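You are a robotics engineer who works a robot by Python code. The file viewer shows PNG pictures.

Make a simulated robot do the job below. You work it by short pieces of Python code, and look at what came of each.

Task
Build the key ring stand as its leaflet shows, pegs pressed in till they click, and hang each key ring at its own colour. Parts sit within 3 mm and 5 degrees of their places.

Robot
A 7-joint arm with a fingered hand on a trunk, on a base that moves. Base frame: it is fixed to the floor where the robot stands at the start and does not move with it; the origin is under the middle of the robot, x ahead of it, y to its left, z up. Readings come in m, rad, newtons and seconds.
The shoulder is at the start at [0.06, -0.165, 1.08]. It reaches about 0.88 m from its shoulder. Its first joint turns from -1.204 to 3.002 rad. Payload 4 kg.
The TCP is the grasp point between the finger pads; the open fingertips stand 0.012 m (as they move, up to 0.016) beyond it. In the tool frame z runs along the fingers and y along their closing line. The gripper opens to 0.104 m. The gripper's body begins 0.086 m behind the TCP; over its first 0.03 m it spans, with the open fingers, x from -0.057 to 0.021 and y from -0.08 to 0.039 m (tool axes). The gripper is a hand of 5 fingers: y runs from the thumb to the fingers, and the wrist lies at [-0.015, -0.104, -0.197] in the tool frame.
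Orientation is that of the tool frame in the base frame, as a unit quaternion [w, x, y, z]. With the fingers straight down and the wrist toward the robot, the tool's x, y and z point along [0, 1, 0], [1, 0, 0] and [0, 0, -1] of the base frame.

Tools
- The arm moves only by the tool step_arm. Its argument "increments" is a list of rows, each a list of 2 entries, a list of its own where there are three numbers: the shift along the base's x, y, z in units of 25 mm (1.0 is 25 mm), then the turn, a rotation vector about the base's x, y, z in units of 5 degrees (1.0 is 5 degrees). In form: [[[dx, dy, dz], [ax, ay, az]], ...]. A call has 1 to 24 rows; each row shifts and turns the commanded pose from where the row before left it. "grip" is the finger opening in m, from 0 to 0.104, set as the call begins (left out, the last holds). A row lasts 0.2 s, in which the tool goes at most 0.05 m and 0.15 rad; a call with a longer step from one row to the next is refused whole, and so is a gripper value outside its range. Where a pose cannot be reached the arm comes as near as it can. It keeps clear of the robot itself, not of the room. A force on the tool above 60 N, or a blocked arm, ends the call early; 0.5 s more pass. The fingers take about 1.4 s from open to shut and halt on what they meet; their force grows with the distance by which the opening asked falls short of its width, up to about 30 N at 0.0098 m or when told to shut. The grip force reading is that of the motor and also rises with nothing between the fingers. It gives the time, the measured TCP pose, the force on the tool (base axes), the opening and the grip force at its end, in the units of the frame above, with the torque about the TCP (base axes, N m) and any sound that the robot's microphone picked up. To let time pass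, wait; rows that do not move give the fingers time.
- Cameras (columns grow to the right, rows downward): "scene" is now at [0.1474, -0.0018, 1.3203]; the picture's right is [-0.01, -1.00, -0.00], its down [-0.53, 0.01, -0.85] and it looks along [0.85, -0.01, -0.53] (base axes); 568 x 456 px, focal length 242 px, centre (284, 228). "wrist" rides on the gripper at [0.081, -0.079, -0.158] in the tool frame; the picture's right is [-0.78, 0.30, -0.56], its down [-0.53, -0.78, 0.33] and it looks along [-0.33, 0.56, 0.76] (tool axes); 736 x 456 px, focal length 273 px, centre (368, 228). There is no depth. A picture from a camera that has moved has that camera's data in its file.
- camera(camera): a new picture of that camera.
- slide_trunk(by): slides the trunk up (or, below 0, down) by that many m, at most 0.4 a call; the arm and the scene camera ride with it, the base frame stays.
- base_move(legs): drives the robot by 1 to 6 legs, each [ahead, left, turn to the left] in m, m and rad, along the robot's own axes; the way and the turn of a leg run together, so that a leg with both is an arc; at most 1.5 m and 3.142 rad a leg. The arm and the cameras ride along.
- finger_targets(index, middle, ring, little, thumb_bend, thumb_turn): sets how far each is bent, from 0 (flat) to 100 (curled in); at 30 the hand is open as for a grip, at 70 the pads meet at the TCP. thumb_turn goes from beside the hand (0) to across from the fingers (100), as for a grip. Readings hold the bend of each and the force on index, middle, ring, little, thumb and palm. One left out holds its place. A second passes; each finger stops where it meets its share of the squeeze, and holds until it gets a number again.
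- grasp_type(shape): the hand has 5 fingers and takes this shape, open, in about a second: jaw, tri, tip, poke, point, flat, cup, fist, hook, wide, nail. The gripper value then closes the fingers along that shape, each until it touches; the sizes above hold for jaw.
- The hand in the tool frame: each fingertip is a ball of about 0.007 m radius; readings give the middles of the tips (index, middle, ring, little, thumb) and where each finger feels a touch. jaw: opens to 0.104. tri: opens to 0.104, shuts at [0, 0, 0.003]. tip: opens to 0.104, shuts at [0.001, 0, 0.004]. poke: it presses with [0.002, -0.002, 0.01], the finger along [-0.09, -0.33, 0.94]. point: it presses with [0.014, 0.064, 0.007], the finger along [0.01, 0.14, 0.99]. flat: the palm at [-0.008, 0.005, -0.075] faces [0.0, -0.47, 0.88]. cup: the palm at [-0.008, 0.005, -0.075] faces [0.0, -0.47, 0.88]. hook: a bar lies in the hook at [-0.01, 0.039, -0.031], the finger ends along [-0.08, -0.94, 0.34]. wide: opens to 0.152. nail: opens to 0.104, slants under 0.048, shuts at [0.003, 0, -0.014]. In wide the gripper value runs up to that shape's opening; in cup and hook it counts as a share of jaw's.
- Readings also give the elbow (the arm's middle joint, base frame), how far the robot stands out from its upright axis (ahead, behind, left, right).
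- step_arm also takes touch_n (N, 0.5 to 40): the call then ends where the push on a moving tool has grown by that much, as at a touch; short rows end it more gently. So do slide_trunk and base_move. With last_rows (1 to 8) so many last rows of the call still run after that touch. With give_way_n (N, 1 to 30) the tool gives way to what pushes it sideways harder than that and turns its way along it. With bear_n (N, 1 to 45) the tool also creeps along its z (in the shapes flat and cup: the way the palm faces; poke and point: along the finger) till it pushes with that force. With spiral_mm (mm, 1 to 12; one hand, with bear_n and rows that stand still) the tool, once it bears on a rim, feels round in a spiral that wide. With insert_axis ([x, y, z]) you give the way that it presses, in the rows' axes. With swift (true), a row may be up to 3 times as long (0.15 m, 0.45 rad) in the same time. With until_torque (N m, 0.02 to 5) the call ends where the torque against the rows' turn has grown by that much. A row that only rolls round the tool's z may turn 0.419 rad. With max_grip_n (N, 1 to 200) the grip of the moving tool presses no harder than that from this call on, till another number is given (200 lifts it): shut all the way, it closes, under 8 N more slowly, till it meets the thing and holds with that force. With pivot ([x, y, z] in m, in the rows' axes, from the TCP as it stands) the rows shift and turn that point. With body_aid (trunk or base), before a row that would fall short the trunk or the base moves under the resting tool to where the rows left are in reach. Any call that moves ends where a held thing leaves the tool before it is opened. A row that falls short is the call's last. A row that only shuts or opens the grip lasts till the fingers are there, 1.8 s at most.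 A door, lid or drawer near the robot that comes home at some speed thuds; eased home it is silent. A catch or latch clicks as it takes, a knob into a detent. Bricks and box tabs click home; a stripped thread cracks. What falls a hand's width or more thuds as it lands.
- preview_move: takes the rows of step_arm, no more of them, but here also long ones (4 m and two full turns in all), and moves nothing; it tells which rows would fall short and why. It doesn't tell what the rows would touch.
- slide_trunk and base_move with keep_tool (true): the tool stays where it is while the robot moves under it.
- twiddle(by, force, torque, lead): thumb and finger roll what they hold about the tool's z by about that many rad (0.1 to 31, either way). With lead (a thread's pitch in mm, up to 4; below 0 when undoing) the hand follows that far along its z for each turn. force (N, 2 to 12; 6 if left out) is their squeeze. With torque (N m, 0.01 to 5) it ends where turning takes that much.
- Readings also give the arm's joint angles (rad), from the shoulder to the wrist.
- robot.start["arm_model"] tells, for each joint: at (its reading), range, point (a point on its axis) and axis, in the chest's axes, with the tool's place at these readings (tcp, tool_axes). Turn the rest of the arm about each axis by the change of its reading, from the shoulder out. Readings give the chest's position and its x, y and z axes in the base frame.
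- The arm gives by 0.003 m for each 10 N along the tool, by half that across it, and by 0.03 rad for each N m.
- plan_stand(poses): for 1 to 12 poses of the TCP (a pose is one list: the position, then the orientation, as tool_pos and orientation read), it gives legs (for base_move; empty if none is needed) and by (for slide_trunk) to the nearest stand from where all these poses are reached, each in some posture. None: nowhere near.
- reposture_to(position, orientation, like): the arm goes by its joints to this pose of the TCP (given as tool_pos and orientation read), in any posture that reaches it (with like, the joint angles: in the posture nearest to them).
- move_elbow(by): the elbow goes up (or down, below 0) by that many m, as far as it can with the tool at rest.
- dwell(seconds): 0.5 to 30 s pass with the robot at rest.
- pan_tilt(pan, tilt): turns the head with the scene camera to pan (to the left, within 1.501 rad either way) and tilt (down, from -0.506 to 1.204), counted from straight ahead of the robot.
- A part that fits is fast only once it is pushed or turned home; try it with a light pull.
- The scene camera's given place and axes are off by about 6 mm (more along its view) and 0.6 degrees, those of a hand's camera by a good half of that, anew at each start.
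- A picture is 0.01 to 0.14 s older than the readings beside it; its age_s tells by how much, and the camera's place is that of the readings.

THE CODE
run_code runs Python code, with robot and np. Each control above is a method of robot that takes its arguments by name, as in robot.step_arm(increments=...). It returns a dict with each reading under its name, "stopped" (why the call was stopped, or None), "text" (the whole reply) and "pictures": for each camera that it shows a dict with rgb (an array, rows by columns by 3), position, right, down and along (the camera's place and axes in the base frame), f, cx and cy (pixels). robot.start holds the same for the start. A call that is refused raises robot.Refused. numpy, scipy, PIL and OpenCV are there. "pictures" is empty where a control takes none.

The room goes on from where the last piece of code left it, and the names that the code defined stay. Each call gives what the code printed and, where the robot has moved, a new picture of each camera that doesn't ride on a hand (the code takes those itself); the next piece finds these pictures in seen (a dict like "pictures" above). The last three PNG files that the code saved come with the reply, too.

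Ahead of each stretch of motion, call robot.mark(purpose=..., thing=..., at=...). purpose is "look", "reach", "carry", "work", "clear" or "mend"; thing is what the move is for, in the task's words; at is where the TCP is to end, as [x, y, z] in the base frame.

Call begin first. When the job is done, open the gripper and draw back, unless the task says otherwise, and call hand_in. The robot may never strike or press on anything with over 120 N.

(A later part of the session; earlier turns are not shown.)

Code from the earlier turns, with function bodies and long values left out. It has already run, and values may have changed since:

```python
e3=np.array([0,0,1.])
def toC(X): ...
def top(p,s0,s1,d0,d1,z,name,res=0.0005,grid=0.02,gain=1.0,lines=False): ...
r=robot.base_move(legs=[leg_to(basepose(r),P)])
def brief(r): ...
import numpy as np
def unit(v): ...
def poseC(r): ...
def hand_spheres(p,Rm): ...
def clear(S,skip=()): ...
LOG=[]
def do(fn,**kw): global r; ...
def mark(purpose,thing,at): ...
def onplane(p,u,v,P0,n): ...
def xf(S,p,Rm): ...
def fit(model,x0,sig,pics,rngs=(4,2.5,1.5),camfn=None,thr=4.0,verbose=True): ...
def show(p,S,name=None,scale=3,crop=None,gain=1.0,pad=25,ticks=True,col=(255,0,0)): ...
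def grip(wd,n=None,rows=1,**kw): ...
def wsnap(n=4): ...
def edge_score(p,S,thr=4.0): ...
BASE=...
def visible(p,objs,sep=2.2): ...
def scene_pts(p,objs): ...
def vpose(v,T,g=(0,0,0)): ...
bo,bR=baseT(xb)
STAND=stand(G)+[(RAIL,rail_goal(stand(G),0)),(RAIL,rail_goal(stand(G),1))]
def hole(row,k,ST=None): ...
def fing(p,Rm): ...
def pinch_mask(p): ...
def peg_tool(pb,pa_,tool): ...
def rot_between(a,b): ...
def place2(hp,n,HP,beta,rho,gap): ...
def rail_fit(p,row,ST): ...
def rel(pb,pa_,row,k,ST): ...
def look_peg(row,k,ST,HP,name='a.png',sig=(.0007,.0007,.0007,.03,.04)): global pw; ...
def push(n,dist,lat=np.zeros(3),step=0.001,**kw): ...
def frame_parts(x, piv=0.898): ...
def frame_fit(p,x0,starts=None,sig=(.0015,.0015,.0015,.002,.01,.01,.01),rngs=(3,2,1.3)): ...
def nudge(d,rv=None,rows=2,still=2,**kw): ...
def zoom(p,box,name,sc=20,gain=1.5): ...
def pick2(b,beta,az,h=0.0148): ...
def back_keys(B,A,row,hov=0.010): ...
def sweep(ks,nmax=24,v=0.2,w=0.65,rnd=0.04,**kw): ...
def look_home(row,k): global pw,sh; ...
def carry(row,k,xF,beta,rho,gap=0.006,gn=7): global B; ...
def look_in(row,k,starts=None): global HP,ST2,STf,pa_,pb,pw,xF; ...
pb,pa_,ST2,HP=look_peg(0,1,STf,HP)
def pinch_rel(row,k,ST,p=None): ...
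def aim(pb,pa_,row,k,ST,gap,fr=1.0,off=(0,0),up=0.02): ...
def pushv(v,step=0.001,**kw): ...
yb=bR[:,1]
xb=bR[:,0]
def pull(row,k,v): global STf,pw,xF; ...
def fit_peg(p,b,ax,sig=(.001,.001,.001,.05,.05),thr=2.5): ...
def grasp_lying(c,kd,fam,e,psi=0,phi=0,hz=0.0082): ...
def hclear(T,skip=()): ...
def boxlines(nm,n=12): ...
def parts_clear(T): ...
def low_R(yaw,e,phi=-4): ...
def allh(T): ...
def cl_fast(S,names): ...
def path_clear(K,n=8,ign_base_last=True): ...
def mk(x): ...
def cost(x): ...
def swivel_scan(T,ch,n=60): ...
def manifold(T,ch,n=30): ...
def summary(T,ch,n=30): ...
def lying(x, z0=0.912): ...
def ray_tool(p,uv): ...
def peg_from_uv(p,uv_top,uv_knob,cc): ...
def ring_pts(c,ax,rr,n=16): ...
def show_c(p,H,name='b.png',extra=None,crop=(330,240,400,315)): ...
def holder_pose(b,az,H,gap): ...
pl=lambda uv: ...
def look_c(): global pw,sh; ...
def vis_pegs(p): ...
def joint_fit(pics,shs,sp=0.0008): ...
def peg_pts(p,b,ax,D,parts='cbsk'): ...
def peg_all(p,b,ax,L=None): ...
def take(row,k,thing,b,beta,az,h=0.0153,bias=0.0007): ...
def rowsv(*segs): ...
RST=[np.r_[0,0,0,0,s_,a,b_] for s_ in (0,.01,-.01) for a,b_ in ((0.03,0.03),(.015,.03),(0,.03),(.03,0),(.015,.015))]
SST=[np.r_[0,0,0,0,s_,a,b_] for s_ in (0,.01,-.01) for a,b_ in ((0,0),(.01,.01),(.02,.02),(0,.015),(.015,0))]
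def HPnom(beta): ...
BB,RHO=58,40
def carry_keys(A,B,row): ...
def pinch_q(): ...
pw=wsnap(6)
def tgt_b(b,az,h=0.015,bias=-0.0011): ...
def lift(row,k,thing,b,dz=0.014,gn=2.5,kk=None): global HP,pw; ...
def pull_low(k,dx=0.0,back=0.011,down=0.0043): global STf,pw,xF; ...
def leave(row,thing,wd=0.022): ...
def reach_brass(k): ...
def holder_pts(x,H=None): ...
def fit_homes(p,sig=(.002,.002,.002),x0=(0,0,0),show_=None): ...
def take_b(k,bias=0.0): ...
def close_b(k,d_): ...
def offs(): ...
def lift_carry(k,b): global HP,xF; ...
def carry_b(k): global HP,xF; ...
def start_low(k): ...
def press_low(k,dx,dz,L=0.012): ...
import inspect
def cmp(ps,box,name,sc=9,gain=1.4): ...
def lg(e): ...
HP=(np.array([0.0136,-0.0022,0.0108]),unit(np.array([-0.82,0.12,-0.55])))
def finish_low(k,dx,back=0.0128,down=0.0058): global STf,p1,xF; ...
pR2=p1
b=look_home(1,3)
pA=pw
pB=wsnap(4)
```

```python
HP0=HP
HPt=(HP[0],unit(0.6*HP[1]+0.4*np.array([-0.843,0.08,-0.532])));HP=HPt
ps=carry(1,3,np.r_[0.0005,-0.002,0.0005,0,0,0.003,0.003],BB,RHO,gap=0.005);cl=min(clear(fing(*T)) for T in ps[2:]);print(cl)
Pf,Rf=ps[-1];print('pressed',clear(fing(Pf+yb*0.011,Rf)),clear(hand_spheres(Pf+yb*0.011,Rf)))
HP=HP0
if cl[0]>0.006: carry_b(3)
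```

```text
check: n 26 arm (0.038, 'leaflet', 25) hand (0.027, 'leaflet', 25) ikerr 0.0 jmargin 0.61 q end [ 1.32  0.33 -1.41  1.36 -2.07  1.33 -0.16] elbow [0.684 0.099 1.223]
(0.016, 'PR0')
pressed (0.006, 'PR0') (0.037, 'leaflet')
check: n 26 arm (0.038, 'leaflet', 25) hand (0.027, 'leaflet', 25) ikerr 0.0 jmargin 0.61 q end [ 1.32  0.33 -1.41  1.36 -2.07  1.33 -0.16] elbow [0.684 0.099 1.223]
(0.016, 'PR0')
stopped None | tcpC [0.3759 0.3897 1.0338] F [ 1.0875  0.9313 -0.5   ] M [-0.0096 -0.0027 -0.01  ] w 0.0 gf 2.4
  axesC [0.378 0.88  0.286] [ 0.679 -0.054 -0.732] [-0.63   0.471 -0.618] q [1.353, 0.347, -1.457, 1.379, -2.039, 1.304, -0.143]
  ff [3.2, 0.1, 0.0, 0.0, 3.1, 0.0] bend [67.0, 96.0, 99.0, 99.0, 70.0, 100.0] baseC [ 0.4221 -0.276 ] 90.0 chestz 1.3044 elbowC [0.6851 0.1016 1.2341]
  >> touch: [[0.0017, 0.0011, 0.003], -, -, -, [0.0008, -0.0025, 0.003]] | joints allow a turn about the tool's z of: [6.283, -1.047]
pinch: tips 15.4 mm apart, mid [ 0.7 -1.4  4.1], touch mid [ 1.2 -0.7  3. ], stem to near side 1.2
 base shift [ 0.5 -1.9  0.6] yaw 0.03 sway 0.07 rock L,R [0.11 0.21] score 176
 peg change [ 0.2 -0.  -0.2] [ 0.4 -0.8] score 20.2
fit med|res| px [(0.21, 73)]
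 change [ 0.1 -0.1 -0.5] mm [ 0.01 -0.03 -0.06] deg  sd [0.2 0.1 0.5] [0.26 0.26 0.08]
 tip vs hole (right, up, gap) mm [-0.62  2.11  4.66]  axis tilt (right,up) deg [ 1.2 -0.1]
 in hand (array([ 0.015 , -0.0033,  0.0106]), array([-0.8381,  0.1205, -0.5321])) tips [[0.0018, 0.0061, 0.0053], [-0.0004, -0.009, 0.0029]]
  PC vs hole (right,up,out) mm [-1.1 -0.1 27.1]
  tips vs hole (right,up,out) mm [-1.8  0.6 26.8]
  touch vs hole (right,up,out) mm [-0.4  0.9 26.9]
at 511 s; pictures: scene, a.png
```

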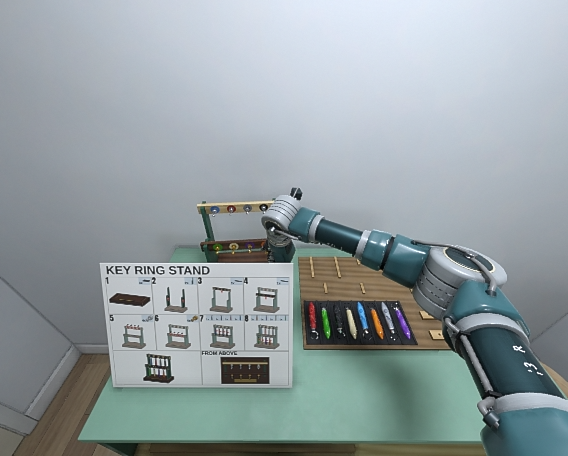

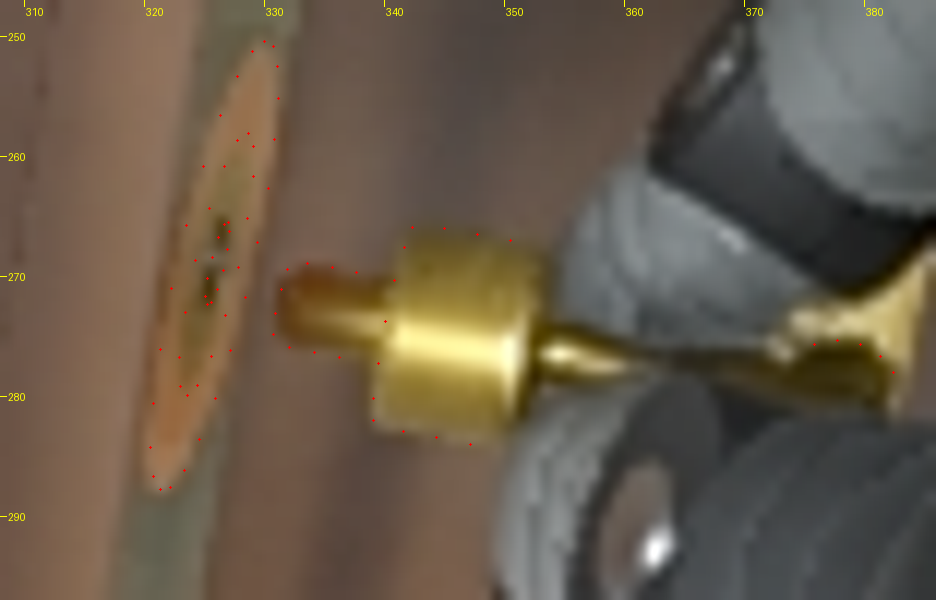

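```python
start_low(3)
```

```text
base shift [-0.1 -1.   0.1] yaw -0.0 sway -0.09 rock L,R [-0.01  0.12] score 170
 peg change [-0.   0.  -0.1] [0.  0.1] score 21.4
fit med|res| px [(0.23, 67)]
 change [ 0.1 -0.1  0.1] mm [ 0.02  0.05 -0.  ] deg  sd [0.2 0.1 0.5] [0.25 0.25 0.08]
 tip vs hole (right, up, gap) mm [-0.33 -0.72  1.57]  axis tilt (right,up) deg [0.3 0.6]
 in hand (array([ 0.015 , -0.0033,  0.0107]), array([-0.8379,  0.1186, -0.5329])) tips [[0.0018, 0.0061, 0.0053], [-0.0004, -0.009, 0.0029]]
  PC vs hole (right,up,out) mm [-1.1 -2.7 24. ]
  tips vs hole (right,up,out) mm [-1.8 -1.9 23.7]
  touch vs hole (right,up,out) mm [-0.6 -1.3 24. ]
stopped None | tcpC [0.3777 0.3998 1.0376] F [-0.2017 -3.6945 -0.4   ] M [-0.037   0.0207  0.05  ] w 0.0 gf 3.7
  axesC [0.392 0.878 0.276] [ 0.676 -0.071 -0.734] [-0.624  0.474 -0.621] q [1.358, 0.326, -1.45, 1.319, -2.019, 1.304, -0.171]
  ff [4.4, 0.0, 0.0, 0.1, 4.2, 0.0] bend [67.0, 97.0, 99.0, 99.0, 69.0, 100.0] baseC [ 0.4221 -0.2761] 90.1 chestz 1.3053 elbowC [0.6779 0.1041 1.2358]
  >> touch: [[0.0017, 0.0022, 0.0039], -, -, -, [0.0022, -0.0024, 0.0033]] | joints allow a turn about the tool's z of: [6.283, -1.222]
 base shift [-0.3 -1.5  1.2] yaw -0.02 sway -0.14 rock L,R [0.56 2.2 ] score 163
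 peg change [ 0.6 -0.7 -0.3] [-0.5  0.7] score 19.0
fit med|res| px [(0.21, 69)]
 change [0.5 0.  0.5] mm [0.17 0.1  0.08] deg  sd [0.2 0.1 0.5] [0.26 0.25 0.08]
 tip vs hole (right, up, gap) mm [ 1.85  0.48 -0.11]  axis tilt (right,up) deg [-1.6 -0.2]
 in hand (array([ 0.0145, -0.0026,  0.0101]), array([-0.8437,  0.1058, -0.5263])) tips [[0.0018, 0.0061, 0.0053], [0.0003, -0.0074, 0.0031]]
  PC vs hole (right,up,out) mm [ 0.  -1.5 21.5]
  tips vs hole (right,up,out) mm [ 0.  -1.3 20.9]
  touch vs hole (right,up,out) mm [ 1.1 -1.1 20.6]
pinch: tips 13.8 mm apart, mid [ 1.  -0.6  4.2], touch mid [ 2.  -0.1  3.6], stem to near side 1.0
at 514 s; pictures: scene, b.png, a.png
```

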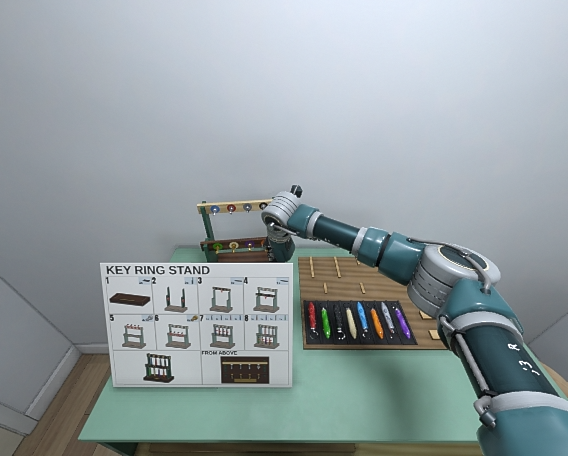

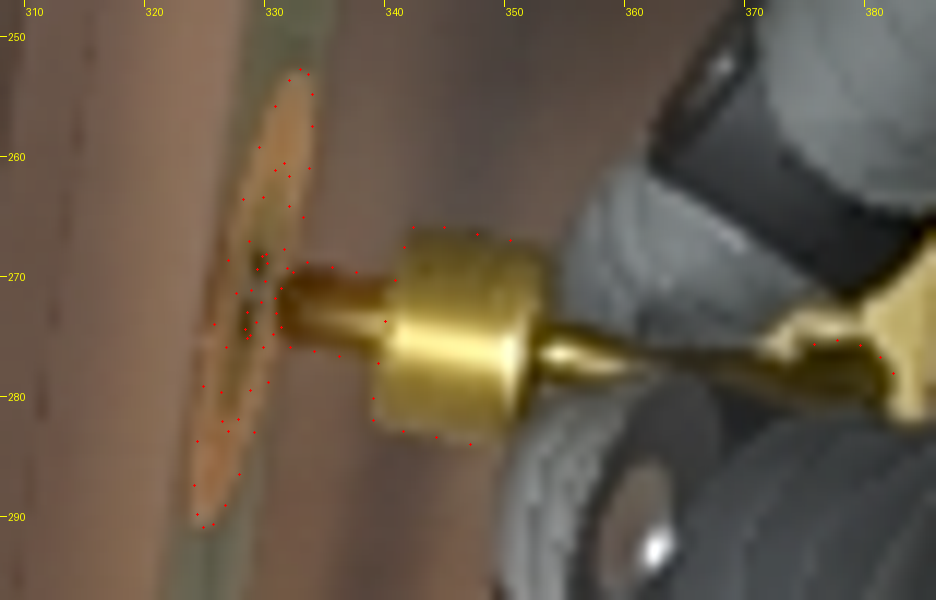

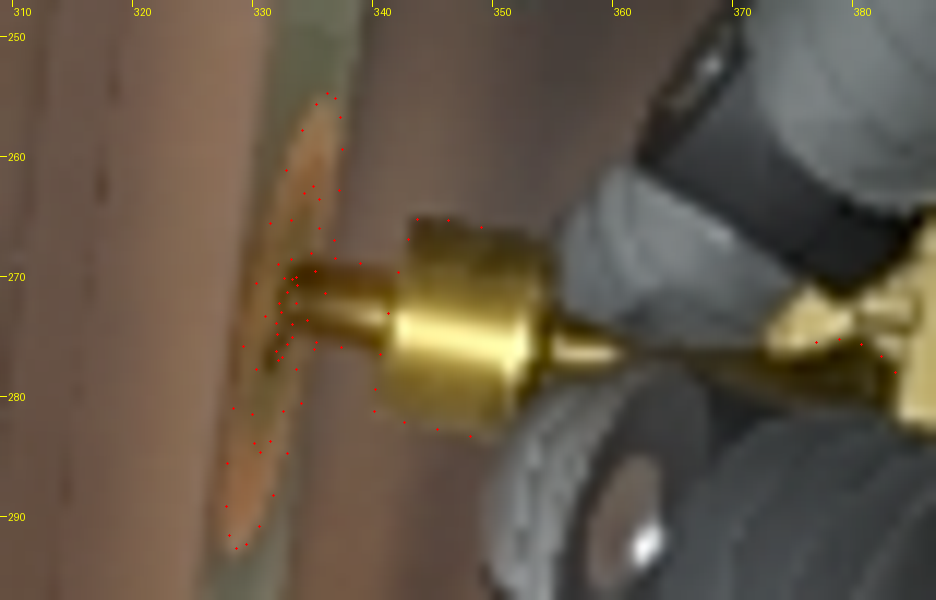

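```python
mark('mend','brass peg',hole(1,3)[0]-bR[:,1]*0.023)
do('step_arm',increments=rowsv((-yb*0.002-e3*0.0004,1),(-yb*0.0048-e3*0.003,3),(-yb*0.0011-xb*0.001,1),(np.zeros(3),1)),max_grip_n=4);brief(r)
xF=np.r_[0,-0.0013,0.0005,0,0,0.002,0.002]
look_in(1,3);pinch_rel(1,3,ST2);pinch_q()
```

```text
stopped None | tcpC [0.3758 0.3937 1.0343] F [ 1.0984 -0.2088 -0.1   ] M [0.0069 0.0123 0.04  ] w 0.0 gf 3.2
  axesC [0.391 0.878 0.276] [ 0.674 -0.069 -0.736] [-0.627  0.473 -0.619] q [1.351, 0.339, -1.456, 1.354, -2.03, 1.306, -0.145]
  ff [3.8, 0.0, 0.0, 0.0, 3.8, 0.0] bend [68.0, 97.0, 99.0, 100.0, 70.0, 100.0] baseC [ 0.4221 -0.276 ] 90.1 chestz 1.305 elbowC [0.6807 0.0996 1.2358]
  >> touch: [[0.002, 0.0005, 0.0032], -, -, -, [0.0022, -0.0035, 0.0032]] | joints allow a turn about the tool's z of: [6.283, -1.222]
 base shift [ 0.9 -1.6  1.4] yaw 0.06 sway -0.02 rock L,R [0.12 0.13] score 167
 peg change [ 0.5  0.6 -0.2] [0. 1.] score 22.6
fit med|res| px [(0.31, 69)]
 change [0.4 0.1 0.1] mm [0.31 0.26 0.05] deg  sd [0.2 0.1 0.6] [0.26 0.25 0.08]
 tip vs hole (right, up, gap) mm [ 1.62 -1.24  1.5 ]  axis tilt (right,up) deg [-1.3  1.8]
 in hand (array([ 0.0152, -0.0022,  0.0102]), array([-0.8451,  0.0886, -0.5272])) tips [[0.0015, 0.0056, 0.0043], [0.0003, -0.0074, 0.0031]]
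  PC vs hole (right,up,out) mm [-0.4 -2.5 23.7]
  tips vs hole (right,up,out) mm [-0.4 -1.9 23.5]
  touch vs hole (right,up,out) mm [ 0.1 -0.8 22.7]
pinch: tips 13.1 mm apart, mid [ 0.9 -0.9  3.7], touch mid [ 2.1 -1.5  3.2], stem to near side 1.1
at 516 s; pictures: scene, a.png
```

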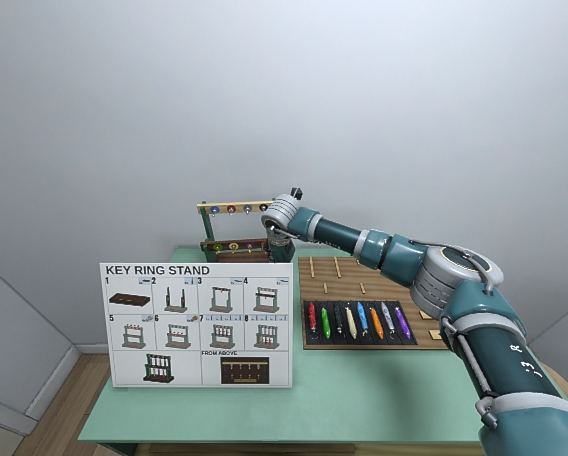

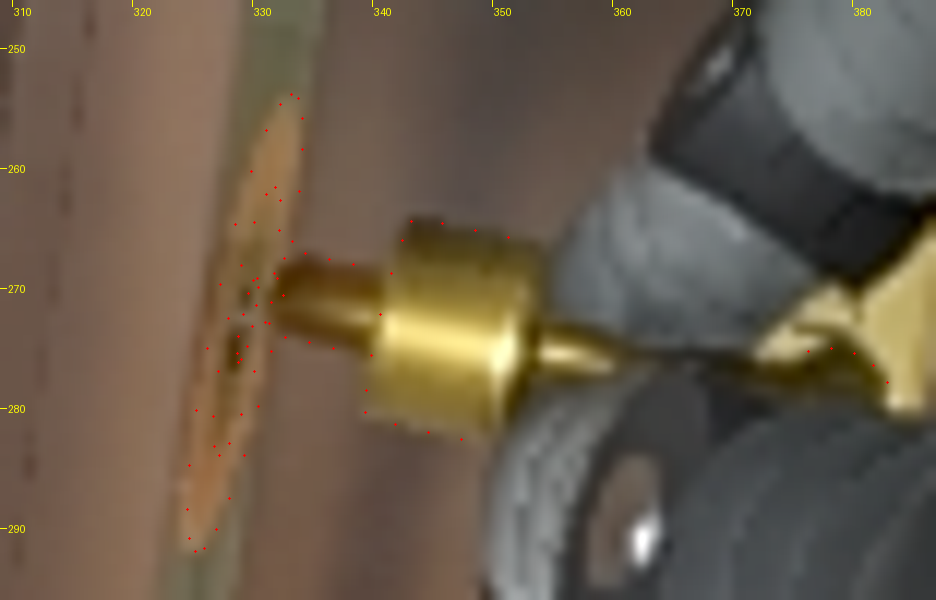

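```python
mark('work','brass peg',hole(1,3)[0]-bR[:,1]*0.008)
do('step_arm',increments=rowsv((-xb*0.0015+e3*0.0014+yb*0.0008,2),(np.zeros(3),1)));brief(r)
look_in(1,3);pinch_rel(1,3,ST2);pinch_q()
```

```text
stopped None | tcpC [0.3747 0.3955 1.0354] F [ 0.6299 -0.7571  0.4   ] M [ 0.0027 -0.0096 -0.02  ] w 0.0 gf 2.7
  axesC [0.389 0.88  0.274] [ 0.675 -0.069 -0.735] [-0.628  0.47  -0.62 ] q [1.354, 0.333, -1.454, 1.347, -2.026, 1.307, -0.148]
  ff [3.9, 0.0, 0.0, 0.1, 3.6, 0.1] bend [68.0, 97.0, 99.0, 100.0, 70.0, 100.0] baseC [ 0.4221 -0.276 ] 90.1 chestz 1.305 elbowC [0.6806 0.1008 1.2363]
  >> touch: [[0.002, 0.0017, 0.0024], -, -, -, [0.0017, -0.0033, 0.0028]] | joints allow a turn about the tool's z of: [6.283, -1.222]
 base shift [-0.2 -3.1  1. ] yaw 0.06 sway 0.03 rock L,R [0.35 0.31] score 181
 peg change [-0.   0.2  0.2] [ 0.6 -0.3] score 19.8
fit med|res| px [(0.22, 68)]
 change [ 0.2  0.2 -0.6] mm [-0.05  0.15 -0.02] deg  sd [0.2 0.1 0.6] [0.26 0.27 0.08]
 tip vs hole (right, up, gap) mm [0.42 1.5  0.59]  axis tilt (right,up) deg [-0.5  1.6]
 in hand (array([ 0.0154, -0.0024,  0.0102]), array([-0.8388,  0.0935, -0.5364])) tips [[0.0015, 0.0056, 0.0043], [0.0003, -0.0074, 0.0031]]
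  PC vs hole (right,up,out) mm [-1.5 -0.1 23.1]
  tips vs hole (right,up,out) mm [-1.4  0.6 22.8]
  touch vs hole (right,up,out) mm [-0.3  1.4 22.6]
pinch: tips 13.1 mm apart, mid [ 0.9 -0.9  3.7], touch mid [ 1.8 -0.8  2.6], stem to near side 1.4
at 516 s; pictures: scene, a.png
```

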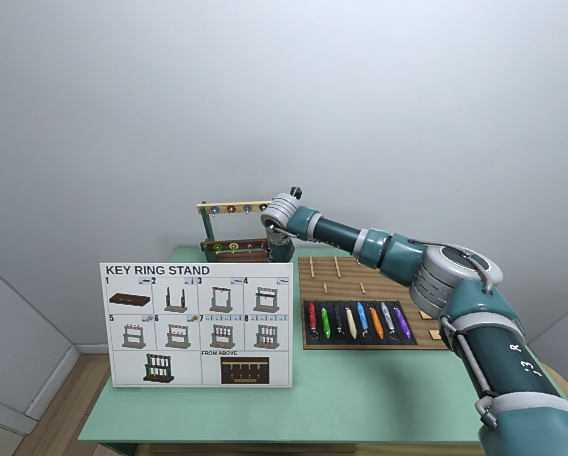

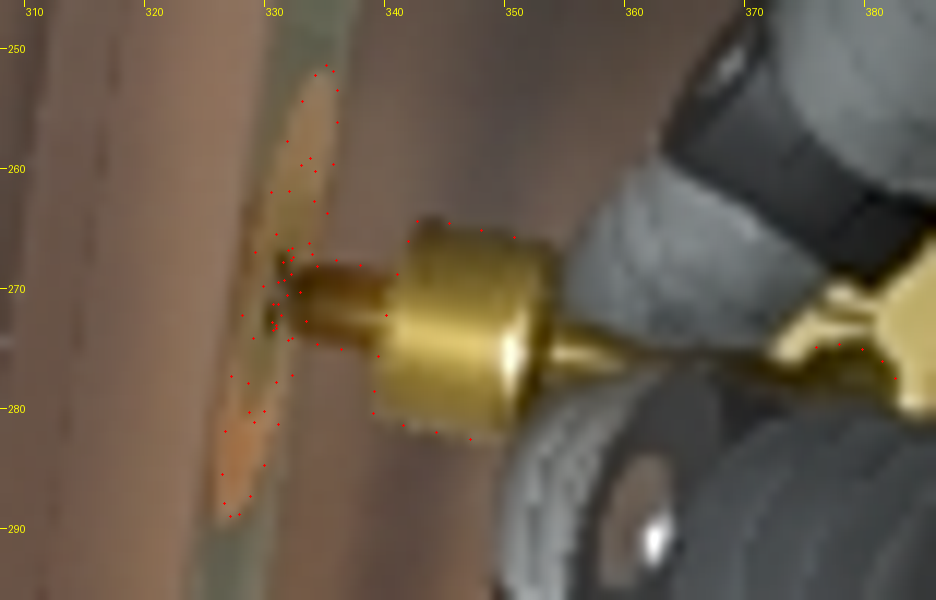

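```python
do('step_arm',increments=rowsv((yb*0.0005-xb*0.0004-e3*0.0003,1),(yb*0.002,2),(yb*0.0052+e3*0.0032,4)),touch_n=3.5,max_grip_n=6);brief(r)
look_in(1,3,RST+[np.zeros(7),np.r_[0,0,0,0,0,.01,.035]]);pinch_rel(1,3,ST2);pinch_q()
```

```text
stopped None | tcpC [0.3734 0.4004 1.0375] F [ 0.8568 -3.395  -0.6   ] M [-0.0316  0.0015  0.    ] w 0.0 gf 5.0
  axesC [0.389 0.88  0.274] [ 0.675 -0.069 -0.735] [-0.628  0.47  -0.62 ] q [1.36, 0.316, -1.45, 1.311, -2.019, 1.306, -0.169]
  ff [4.9, 0.0, 0.0, 0.1, 3.5, 0.0] bend [67.0, 97.0, 99.0, 100.0, 70.0, 100.0] baseC [ 0.4221 -0.2761] 90.1 chestz 1.3046 elbowC [0.6731 0.1058 1.239 ]
  >> touch: [[0.0031, 0.0031, 0.0037], -, -, -, [0.0005, -0.0014, 0.0034]] | joints allow a turn about the tool's z of: [6.283, -1.222]
 base shift [ 1.3 -3.   2.3] yaw 0.0 sway -0.63 rock L,R [0.47 2.37] score 171
 peg change [ 0.5 -0.8 -0.3] [-0.5  1.1] score 17.1
fit med|res| px [(0.26, 67)]
 change [ 0.6 -0.2  1.3] mm [0.32 0.25 0.05] deg  sd [0.2 0.1 0.5] [0.29 0.25 0.08]
 tip vs hole (right, up, gap) mm [ 0.05  0.04 -1.72]  axis tilt (right,up) deg [-2.9  1.4]
 in hand (array([ 0.0148, -0.0018,  0.0097]), array([-0.8448,  0.0748, -0.5298])) tips [[0.0012, 0.0057, 0.0051], [0.0003, -0.0074, 0.0031]]
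  PC vs hole (right,up,out) mm [-2.9 -1.5 19.8]
  tips vs hole (right,up,out) mm [-3.2 -1.1 19.5]
  touch vs hole (right,up,out) mm [-1.2 -1.7 19.2]
pinch: tips 13.3 mm apart, mid [ 0.7 -0.8  4.1], touch mid [1.8 0.8 3.6], stem to near side 1.0
at 518 s; pictures: scene, a.png
```

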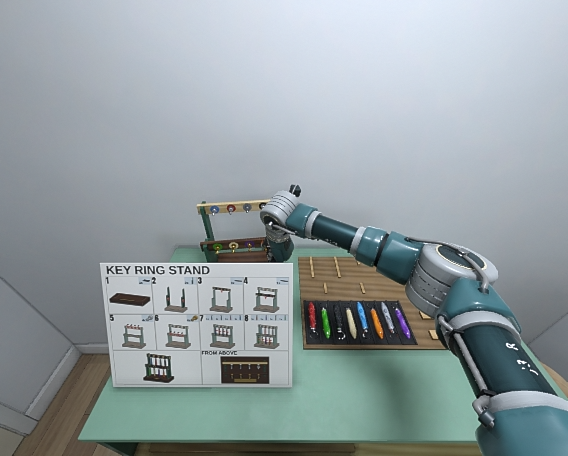

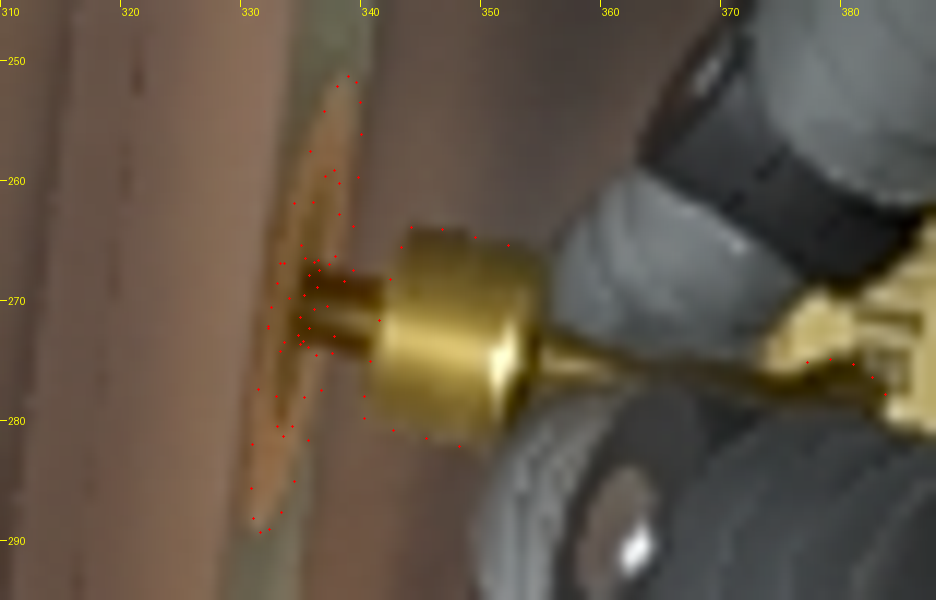

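```python
do('step_arm',increments=rowsv((yb*0.003+e3*0.001+xb*0.0004,3),(yb*0.0082+e3*0.0006,8)),touch_n=11,max_grip_n=7);brief(r);heard='snap' in r['text']
look_in(1,3,SST+[np.r_[0,0,0,0,0,.01,.035],np.r_[0,0,0,0,0,.035,.01]]);pinch_rel(1,3,ST2);pinch_q();print(heard)
```

```text
stopped None | tcpC [0.3734 0.4098 1.0379] F [ 2.3525 -9.4152 -2.    ] M [-0.0276 -0.0494 -0.01  ] w 0.0 gf 7.2
  axesC [0.386 0.881 0.272] [ 0.678 -0.071 -0.731] [-0.625  0.467 -0.625] q [1.365, 0.295, -1.447, 1.253, -2.004, 1.3, -0.208]
  ff [13.2, 0.0, 0.1, 0.0, 8.8, 0.0] bend [67.0, 100.0, 100.0, 100.0, 70.0, 100.0] baseC [ 0.4221 -0.2761] 90.1 chestz 1.3049 elbowC [0.6699 0.1082 1.2382]
  >> touch: [[0.0032, 0.0021, 0.0038], -, -, -, [0.0016, -0.003, 0.002]] | joints allow a turn about the tool's z of: [6.283, -1.222]
 base shift [1.  0.8 0.8] yaw 0.25 sway -1.44 rock L,R [0.32 2.88] score 118
 peg change [ 2.  -0.  -1.3] [0.5 3.5] score 13.7
fit med|res| px [(0.43, 50)]
 change [ 0.1 -0.5  0.4] mm [ 0.11 -0.    0.35] deg  sd [0.3 0.2 0.6] [0.3  0.28 0.1 ]
 tip vs hole (right, up, gap) mm [ 6.04  0.98 -5.7 ]  axis tilt (right,up) deg [-5.7  4. ]
 in hand (array([0.0152, 0.0005, 0.0093]), array([-0.8427,  0.0142, -0.5382])) tips [[0.0027, 0.0056, 0.0045], [-0.0006, -0.0081, 0.0026]]
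  PC vs hole (right,up,out) mm [ 0.5  1.  15.6]
  tips vs hole (right,up,out) mm [ 0.5  2.1 15.2]
  touch vs hole (right,up,out) mm [ 2.1  2.3 14.6]
pinch: tips 14.2 mm apart, mid [ 1.  -1.2  3.6], touch mid [ 2.4 -0.5  2.9], stem to near side 1.3
False
at 521 s; pictures: scene, a.png
```

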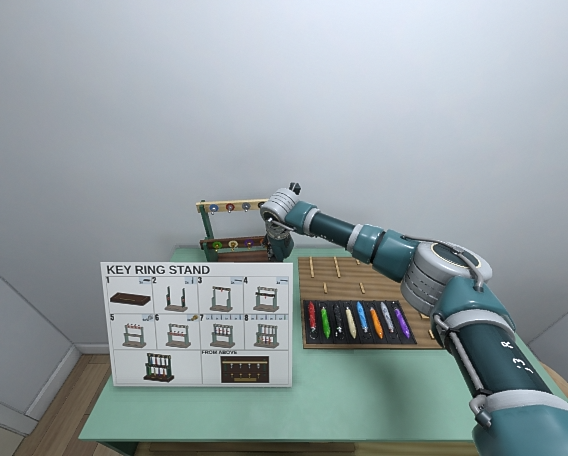

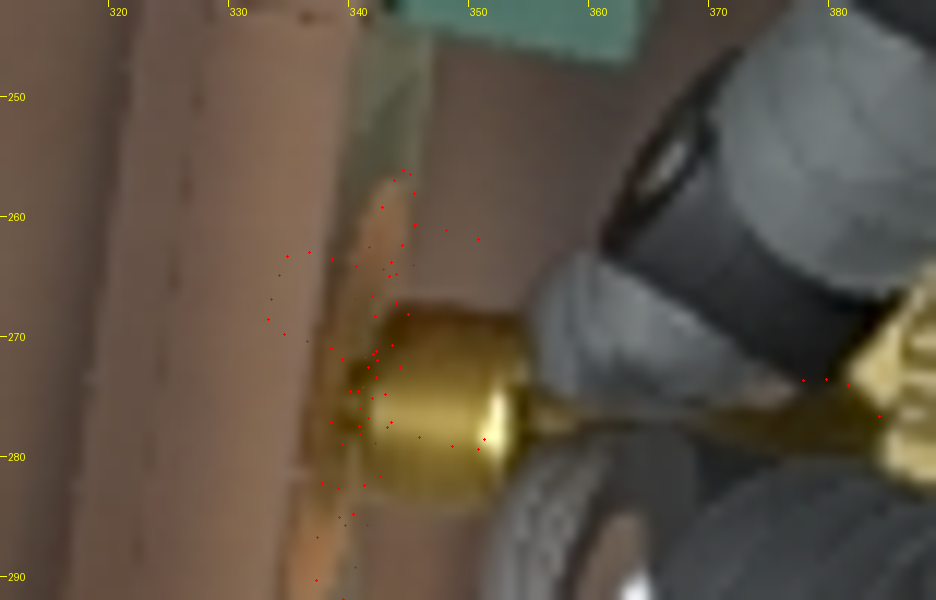

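```python
starts=[np.r_[dx,dy,0,yw,s_,a,b_] for dx,dy,yw in ((0,0,0),(0,0.002,0.02),(0,0.003,0.04),(0.001,0.003,0.02)) for s_ in (0,-0.02) for a,b_ in ((0.01,0.04),(0.04,0.04))]
xF2,ST3=frame_fit(pw,np.r_[0.0005,-0.002,0.001,0,0,0,0],starts)
show(pw,scene_pts(pw,ST3),'c.png',scale=2.2,crop=(150,60,560,456),gain=1.3)
```

```text
 base shift [1.  0.5 2.7] yaw 0.82 sway -1.18 rock L,R [2.51 2.49] score 174
at 521 s; pictures: c.png
```

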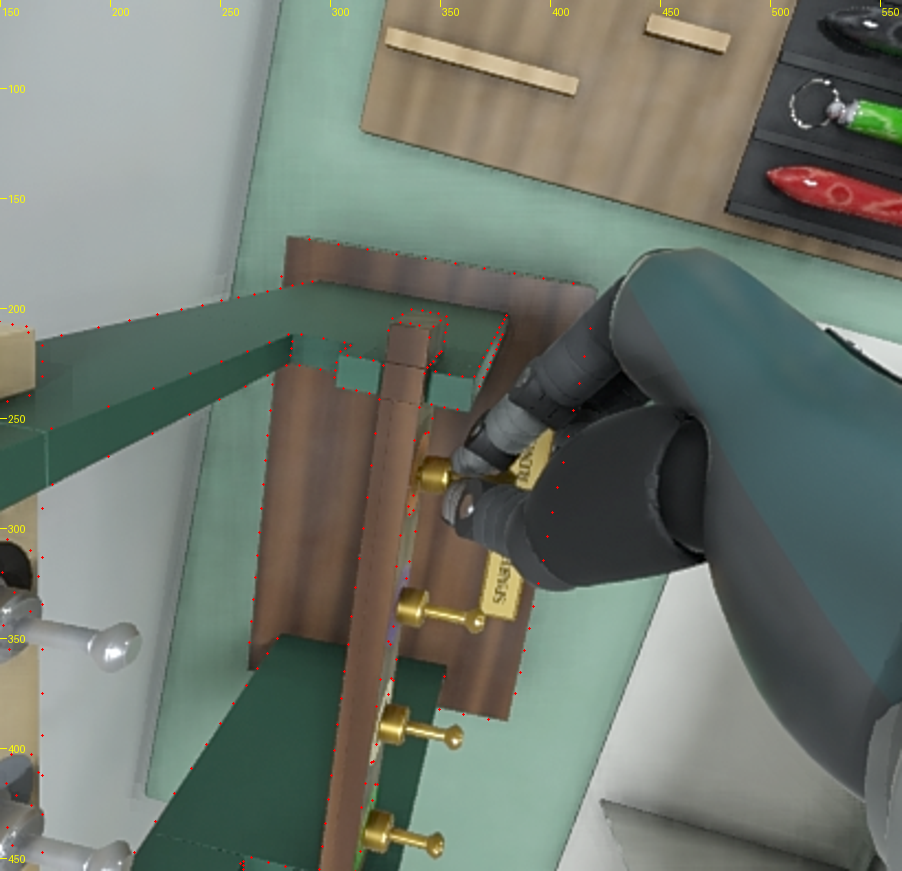

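```python
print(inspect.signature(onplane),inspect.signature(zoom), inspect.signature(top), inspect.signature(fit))
def base_fit(p,x0=np.zeros(6)):
    best=None
    for yw in (0,0.015,0.03):
      for dy in (-0.002,0.001):
        xs=np.array(x0)+[0,dy,0,0,0,yw]
        P=lambda x:[(BASE,vpose(x,STAND[0][1]))]
        V=visible(p,P(xs)+frame_parts(np.r_[xs[:3],yw,0,0.04,0.04])[1:])
        md=lambda x,i:xf(BASE['E'][V[0]],*P(x)[0][1])
        x,sd=fit(md,xs,(.003,.003,.003,.01,.01,.02),[p],(3,2,1.3),verbose=False);s_=edge_score(p,md(x,0))
        if best is None or s_>best[0]: best=(s_,x,sd)
    s_,x,sd=best;print((x[:3]*1000).round(1),np.degrees(x[3:]).round(2),'sd',(sd[:3]*1000).round(1),np.degrees(sd[3:]).round(2),round(s_));return x
base_fit(pR2);base_fit(pw)
zoom(pR2,(270,80,430,200),'a.png',6,1.3);zoom(pw,(270,100,430,220),'b.png',6,1.3)
```

```text
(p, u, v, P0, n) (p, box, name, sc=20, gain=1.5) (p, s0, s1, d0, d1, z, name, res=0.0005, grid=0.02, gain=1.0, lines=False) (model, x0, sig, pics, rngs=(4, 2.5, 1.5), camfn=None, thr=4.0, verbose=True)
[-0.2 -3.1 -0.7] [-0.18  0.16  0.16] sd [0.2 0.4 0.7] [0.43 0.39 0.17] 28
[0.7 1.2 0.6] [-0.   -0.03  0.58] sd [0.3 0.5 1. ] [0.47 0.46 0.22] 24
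at 521 s; pictures: a.png, b.png
```

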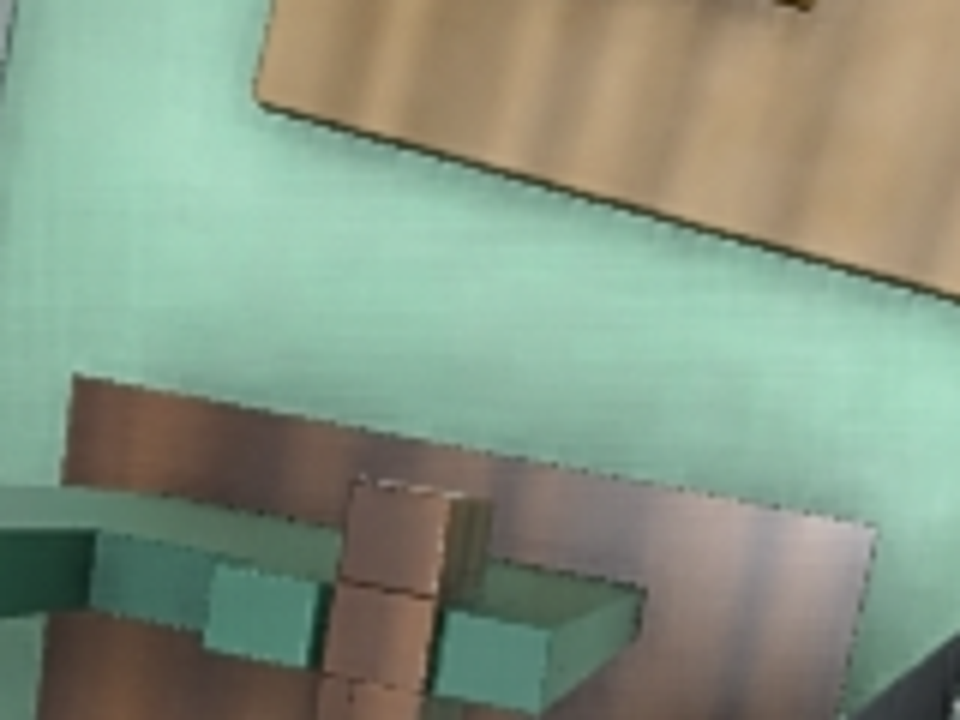

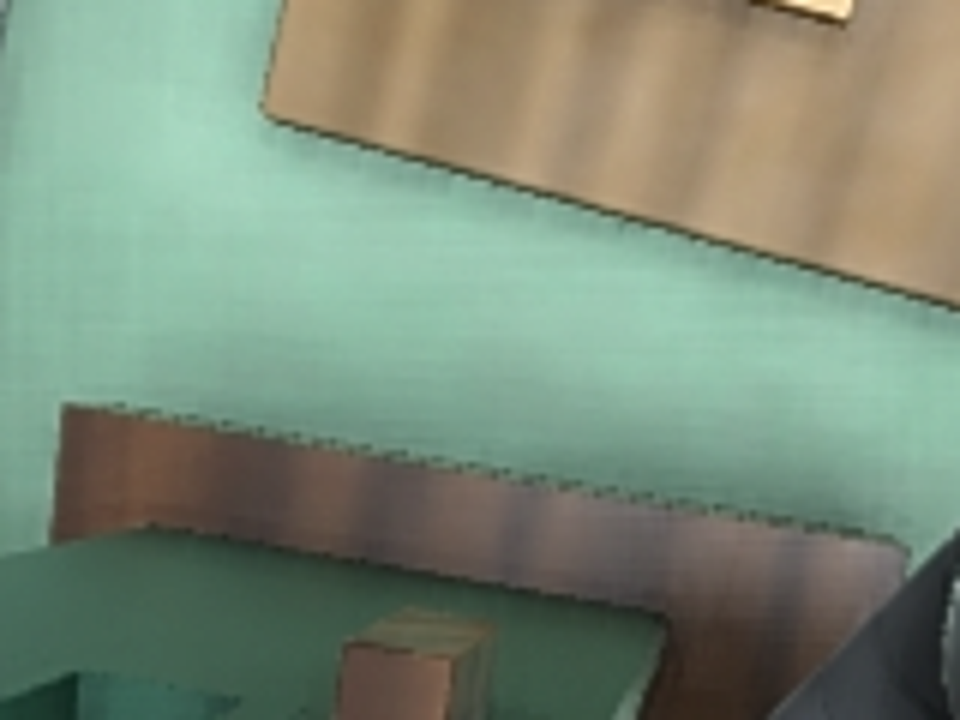

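```python
def bp(p,u,v,z): return onplane(p,u,v,np.array([0,0,z]),e3)
o=-0.5
for nm,p,y0,c in (('before',pR2,80,[(255,100),(73,374),(876,526),(960,298)]),('now',pw,100,[(261,113),(62,404),(907,546),(960,309)])):
    P=[bp(p,270+u/6+o,y0+v/6+o,z) for (u,v),z in zip(c,(0.893,0.912,0.912,0.893))]
    print(nm,[(a[:2]*1000).round(1) for a in P],'rel',((P[1]-P[0])[:2]*1000).round(1),((P[2]-P[0])[:2]*1000).round(1),'edge dirs',np.degrees(np.arctan2(*(P[1]-P[2])[:2])).round(2),np.degrees(np.arctan2(*(P[0]-P[3])[:2])).round(2))
```

```text
before [array([480.9, 507.4]), array([420.6, 525.4]), array([433.3, 366.4]), array([479.3, 362.6])] rel [-60.3  18. ] [ -47.6 -140.9] edge dirs -4.57 0.61
now [array([481.5, 511.2]), array([420.3, 531.6]), array([435.1, 372.5]), array([479.6, 373.3])] rel [-61.2  20.4] [ -46.4 -138.7] edge dirs -5.32 0.82
at 521 s; pictures: none, as the robot has not moved
```

```python
xF=xF2
HP=(np.array([0.0136,-0.0040,0.0105]),unit(np.array([-0.81,0.22,-0.54])))
for i in range(2):
    look_in(1,3,[np.zeros(7)]);pinch_rel(1,3,ST2)
```

```text
 base shift [1.  0.5 2.7] yaw 0.73 sway -1.21 rock L,R [2.45 2.53] score 176
 peg change [ 0.7  0.3 -0.8] [-1.   1.9] score 11.3
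fit med|res| px [(0.22, 63)]
 change [-0.2 -0.   0.8] mm [0.06 0.15 0.06] deg  sd [0.3 0.1 0.6] [0.28 0.26 0.08]
 tip vs hole (right, up, gap) mm [ 0.99  0.81 -5.46]  axis tilt (right,up) deg [ 2.5 -4.2]
 in hand (array([ 0.0139, -0.003 ,  0.0107]), array([-0.8266,  0.188 , -0.5305])) tips [[0.0027, 0.0056, 0.0045], [-0.0006, -0.0081, 0.0026]]
  PC vs hole (right,up,out) mm [ 0.6 -1.6 16. ]
  tips vs hole (right,up,out) mm [ 0.5 -0.5 15.7]
  touch vs hole (right,up,out) mm [ 2.1 -0.3 15. ]
 base shift [1.  0.5 2.7] yaw 0.71 sway -1.22 rock L,R [2.43 2.54] score 175
 peg change [ 0.1 -0.3 -0. ] [0.5 1.5] score 13.5
fit med|res| px [(0.22, 63)]
 change [-0.1 -0.   0.6] mm [0.04 0.13 0.05] deg  sd [0.2 0.1 0.6] [0.28 0.26 0.08]
 tip vs hole (right, up, gap) mm [ 1.13  0.77 -5.16]  axis tilt (right,up) deg [ 1.9 -2.8]
 in hand (array([ 0.0136, -0.0029,  0.0105]), array([-0.8252,  0.1627, -0.5408])) tips [[0.0027, 0.0056, 0.0045], [-0.0006, -0.0081, 0.0026]]
  PC vs hole (right,up,out) mm [ 0.6 -1.4 16. ]
  tips vs hole (right,up,out) mm [ 0.5 -0.4 15.7]
  touch vs hole (right,up,out) mm [ 2.1 -0.2 15. ]
at 521 s; pictures: a.png
```

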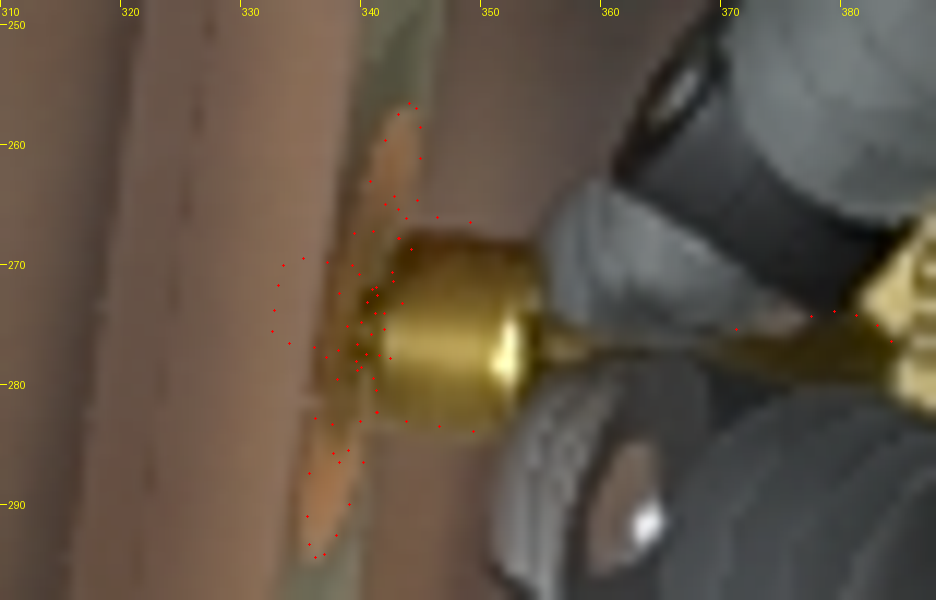

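```python
do('step_arm',increments=rowsv((yb*0.0006-xb*0.0022+e3*0.0002,3),(np.zeros(3),2)),max_grip_n=7);brief(r);heard='snap' in r['text']
look_in(1,3,[np.zeros(7),np.r_[0,0.001,0,0.008,-0.008,0,0],np.r_[0,0,0,0,-0.008,0,0]]);pinch_rel(1,3,ST2);pinch_q();print(heard)
```

```text
stopped None | tcpC [0.3716 0.4104 1.0388] F [ 2.013  -7.8484 -1.6   ] M [-0.0605 -0.0067 -0.04  ] w 0.0 gf 6.8
  axesC [0.386 0.881 0.272] [ 0.678 -0.071 -0.731] [-0.625  0.467 -0.625] q [1.367, 0.288, -1.447, 1.248, -2.005, 1.3, -0.204]
  ff [13.0, 0.1, 0.0, 0.0, 8.4, 0.0] bend [67.0, 100.0, 100.0, 100.0, 70.0, 100.0] baseC [ 0.4221 -0.276 ] 90.0 chestz 1.3046 elbowC [0.6624 0.1061 1.2415]
  >> mean force: [-0.75, -8.57, -2.12] | touch: [[0.0034, 0.0013, 0.0048], -, -, -, [0.0017, -0.0029, 0.0023]] | joints allow a turn about the tool's z of: [6.283, -1.222]
 base shift [ 1.7 -0.9  3.1] yaw 0.64 sway -1.37 rock L,R [2.49 2.68] score 169
 peg change [ 0.6  0.1 -0.8] [-0.2  3.8] score 18.5
fit med|res| px [(0.2, 61)]
 change [-0.1  0.   0.3] mm [0.04 0.08 0.03] deg  sd [0.2 0.1 0.5] [0.28 0.26 0.08]
 tip vs hole (right, up, gap) mm [-0.17  0.18 -6.82]  axis tilt (right,up) deg [-0.9 -0.1]
 in hand (array([ 0.0137, -0.0019,  0.0107]), array([-0.8343,  0.0963, -0.5428])) tips [[0.0027, 0.0056, 0.0045], [-0.0008, -0.008, 0.0024]]
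  PC vs hole (right,up,out) mm [-1.7 -1.  14.4]
  tips vs hole (right,up,out) mm [-1.7  0.1 14.2]
  touch vs hole (right,up,out) mm [-0.7  0.2 12.9]
pinch: tips 14.2 mm apart, mid [ 1.  -1.2  3.4], touch mid [ 2.6 -0.8  3.6], stem to near side 0.8
False
at 522 s; pictures: scene, a.png
```

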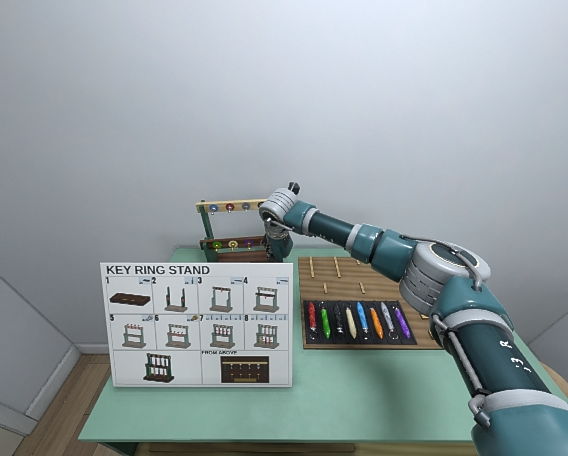

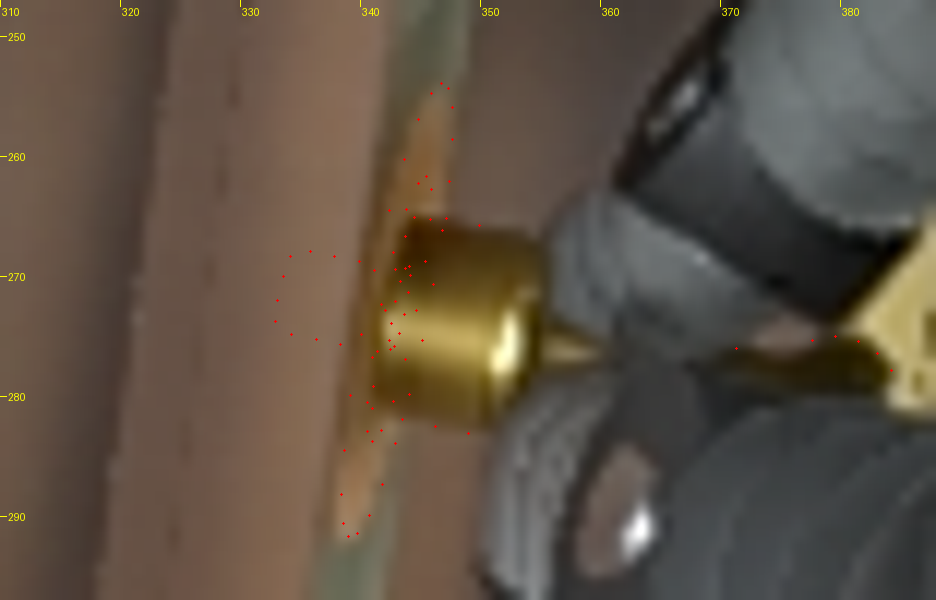

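```python
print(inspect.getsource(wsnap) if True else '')
do('step_arm',increments=rowsv((yb*0.0018-e3*0.0005+xb*0.0002,2),(np.zeros(3),2)),max_grip_n=7);brief(r);heard='snap' in r['text']
look_in(1,3,[np.zeros(7),np.r_[0,0.001,0,0.008,0,0,0]]);pinch_rel(1,3,ST2);pinch_q();print(heard)
```

```text
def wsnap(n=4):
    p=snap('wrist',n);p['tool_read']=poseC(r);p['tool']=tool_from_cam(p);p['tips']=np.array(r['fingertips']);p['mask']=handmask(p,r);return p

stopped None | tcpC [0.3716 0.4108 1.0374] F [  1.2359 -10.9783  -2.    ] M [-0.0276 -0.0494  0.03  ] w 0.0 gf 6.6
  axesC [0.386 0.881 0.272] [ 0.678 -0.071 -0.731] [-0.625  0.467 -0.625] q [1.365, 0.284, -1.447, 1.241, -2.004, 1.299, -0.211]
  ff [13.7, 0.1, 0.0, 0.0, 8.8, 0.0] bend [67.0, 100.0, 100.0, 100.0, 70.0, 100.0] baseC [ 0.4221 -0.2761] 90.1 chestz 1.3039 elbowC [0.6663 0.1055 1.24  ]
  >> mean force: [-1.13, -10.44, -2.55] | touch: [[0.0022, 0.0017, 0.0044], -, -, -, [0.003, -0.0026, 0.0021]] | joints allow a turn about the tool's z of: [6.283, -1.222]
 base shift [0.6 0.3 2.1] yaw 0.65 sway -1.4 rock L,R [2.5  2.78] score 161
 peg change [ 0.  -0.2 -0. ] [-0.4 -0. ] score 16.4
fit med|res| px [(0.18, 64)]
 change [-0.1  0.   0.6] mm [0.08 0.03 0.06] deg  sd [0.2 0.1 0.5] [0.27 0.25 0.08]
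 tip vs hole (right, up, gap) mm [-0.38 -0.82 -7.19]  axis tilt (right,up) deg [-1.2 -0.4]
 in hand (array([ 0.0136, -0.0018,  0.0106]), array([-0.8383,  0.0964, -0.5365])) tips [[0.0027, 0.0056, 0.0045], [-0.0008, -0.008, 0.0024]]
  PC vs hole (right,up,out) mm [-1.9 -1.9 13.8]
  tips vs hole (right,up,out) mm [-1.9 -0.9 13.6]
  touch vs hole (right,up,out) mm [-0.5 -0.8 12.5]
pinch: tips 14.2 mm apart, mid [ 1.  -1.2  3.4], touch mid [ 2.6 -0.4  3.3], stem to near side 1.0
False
at 523 s; pictures: scene, a.png
```

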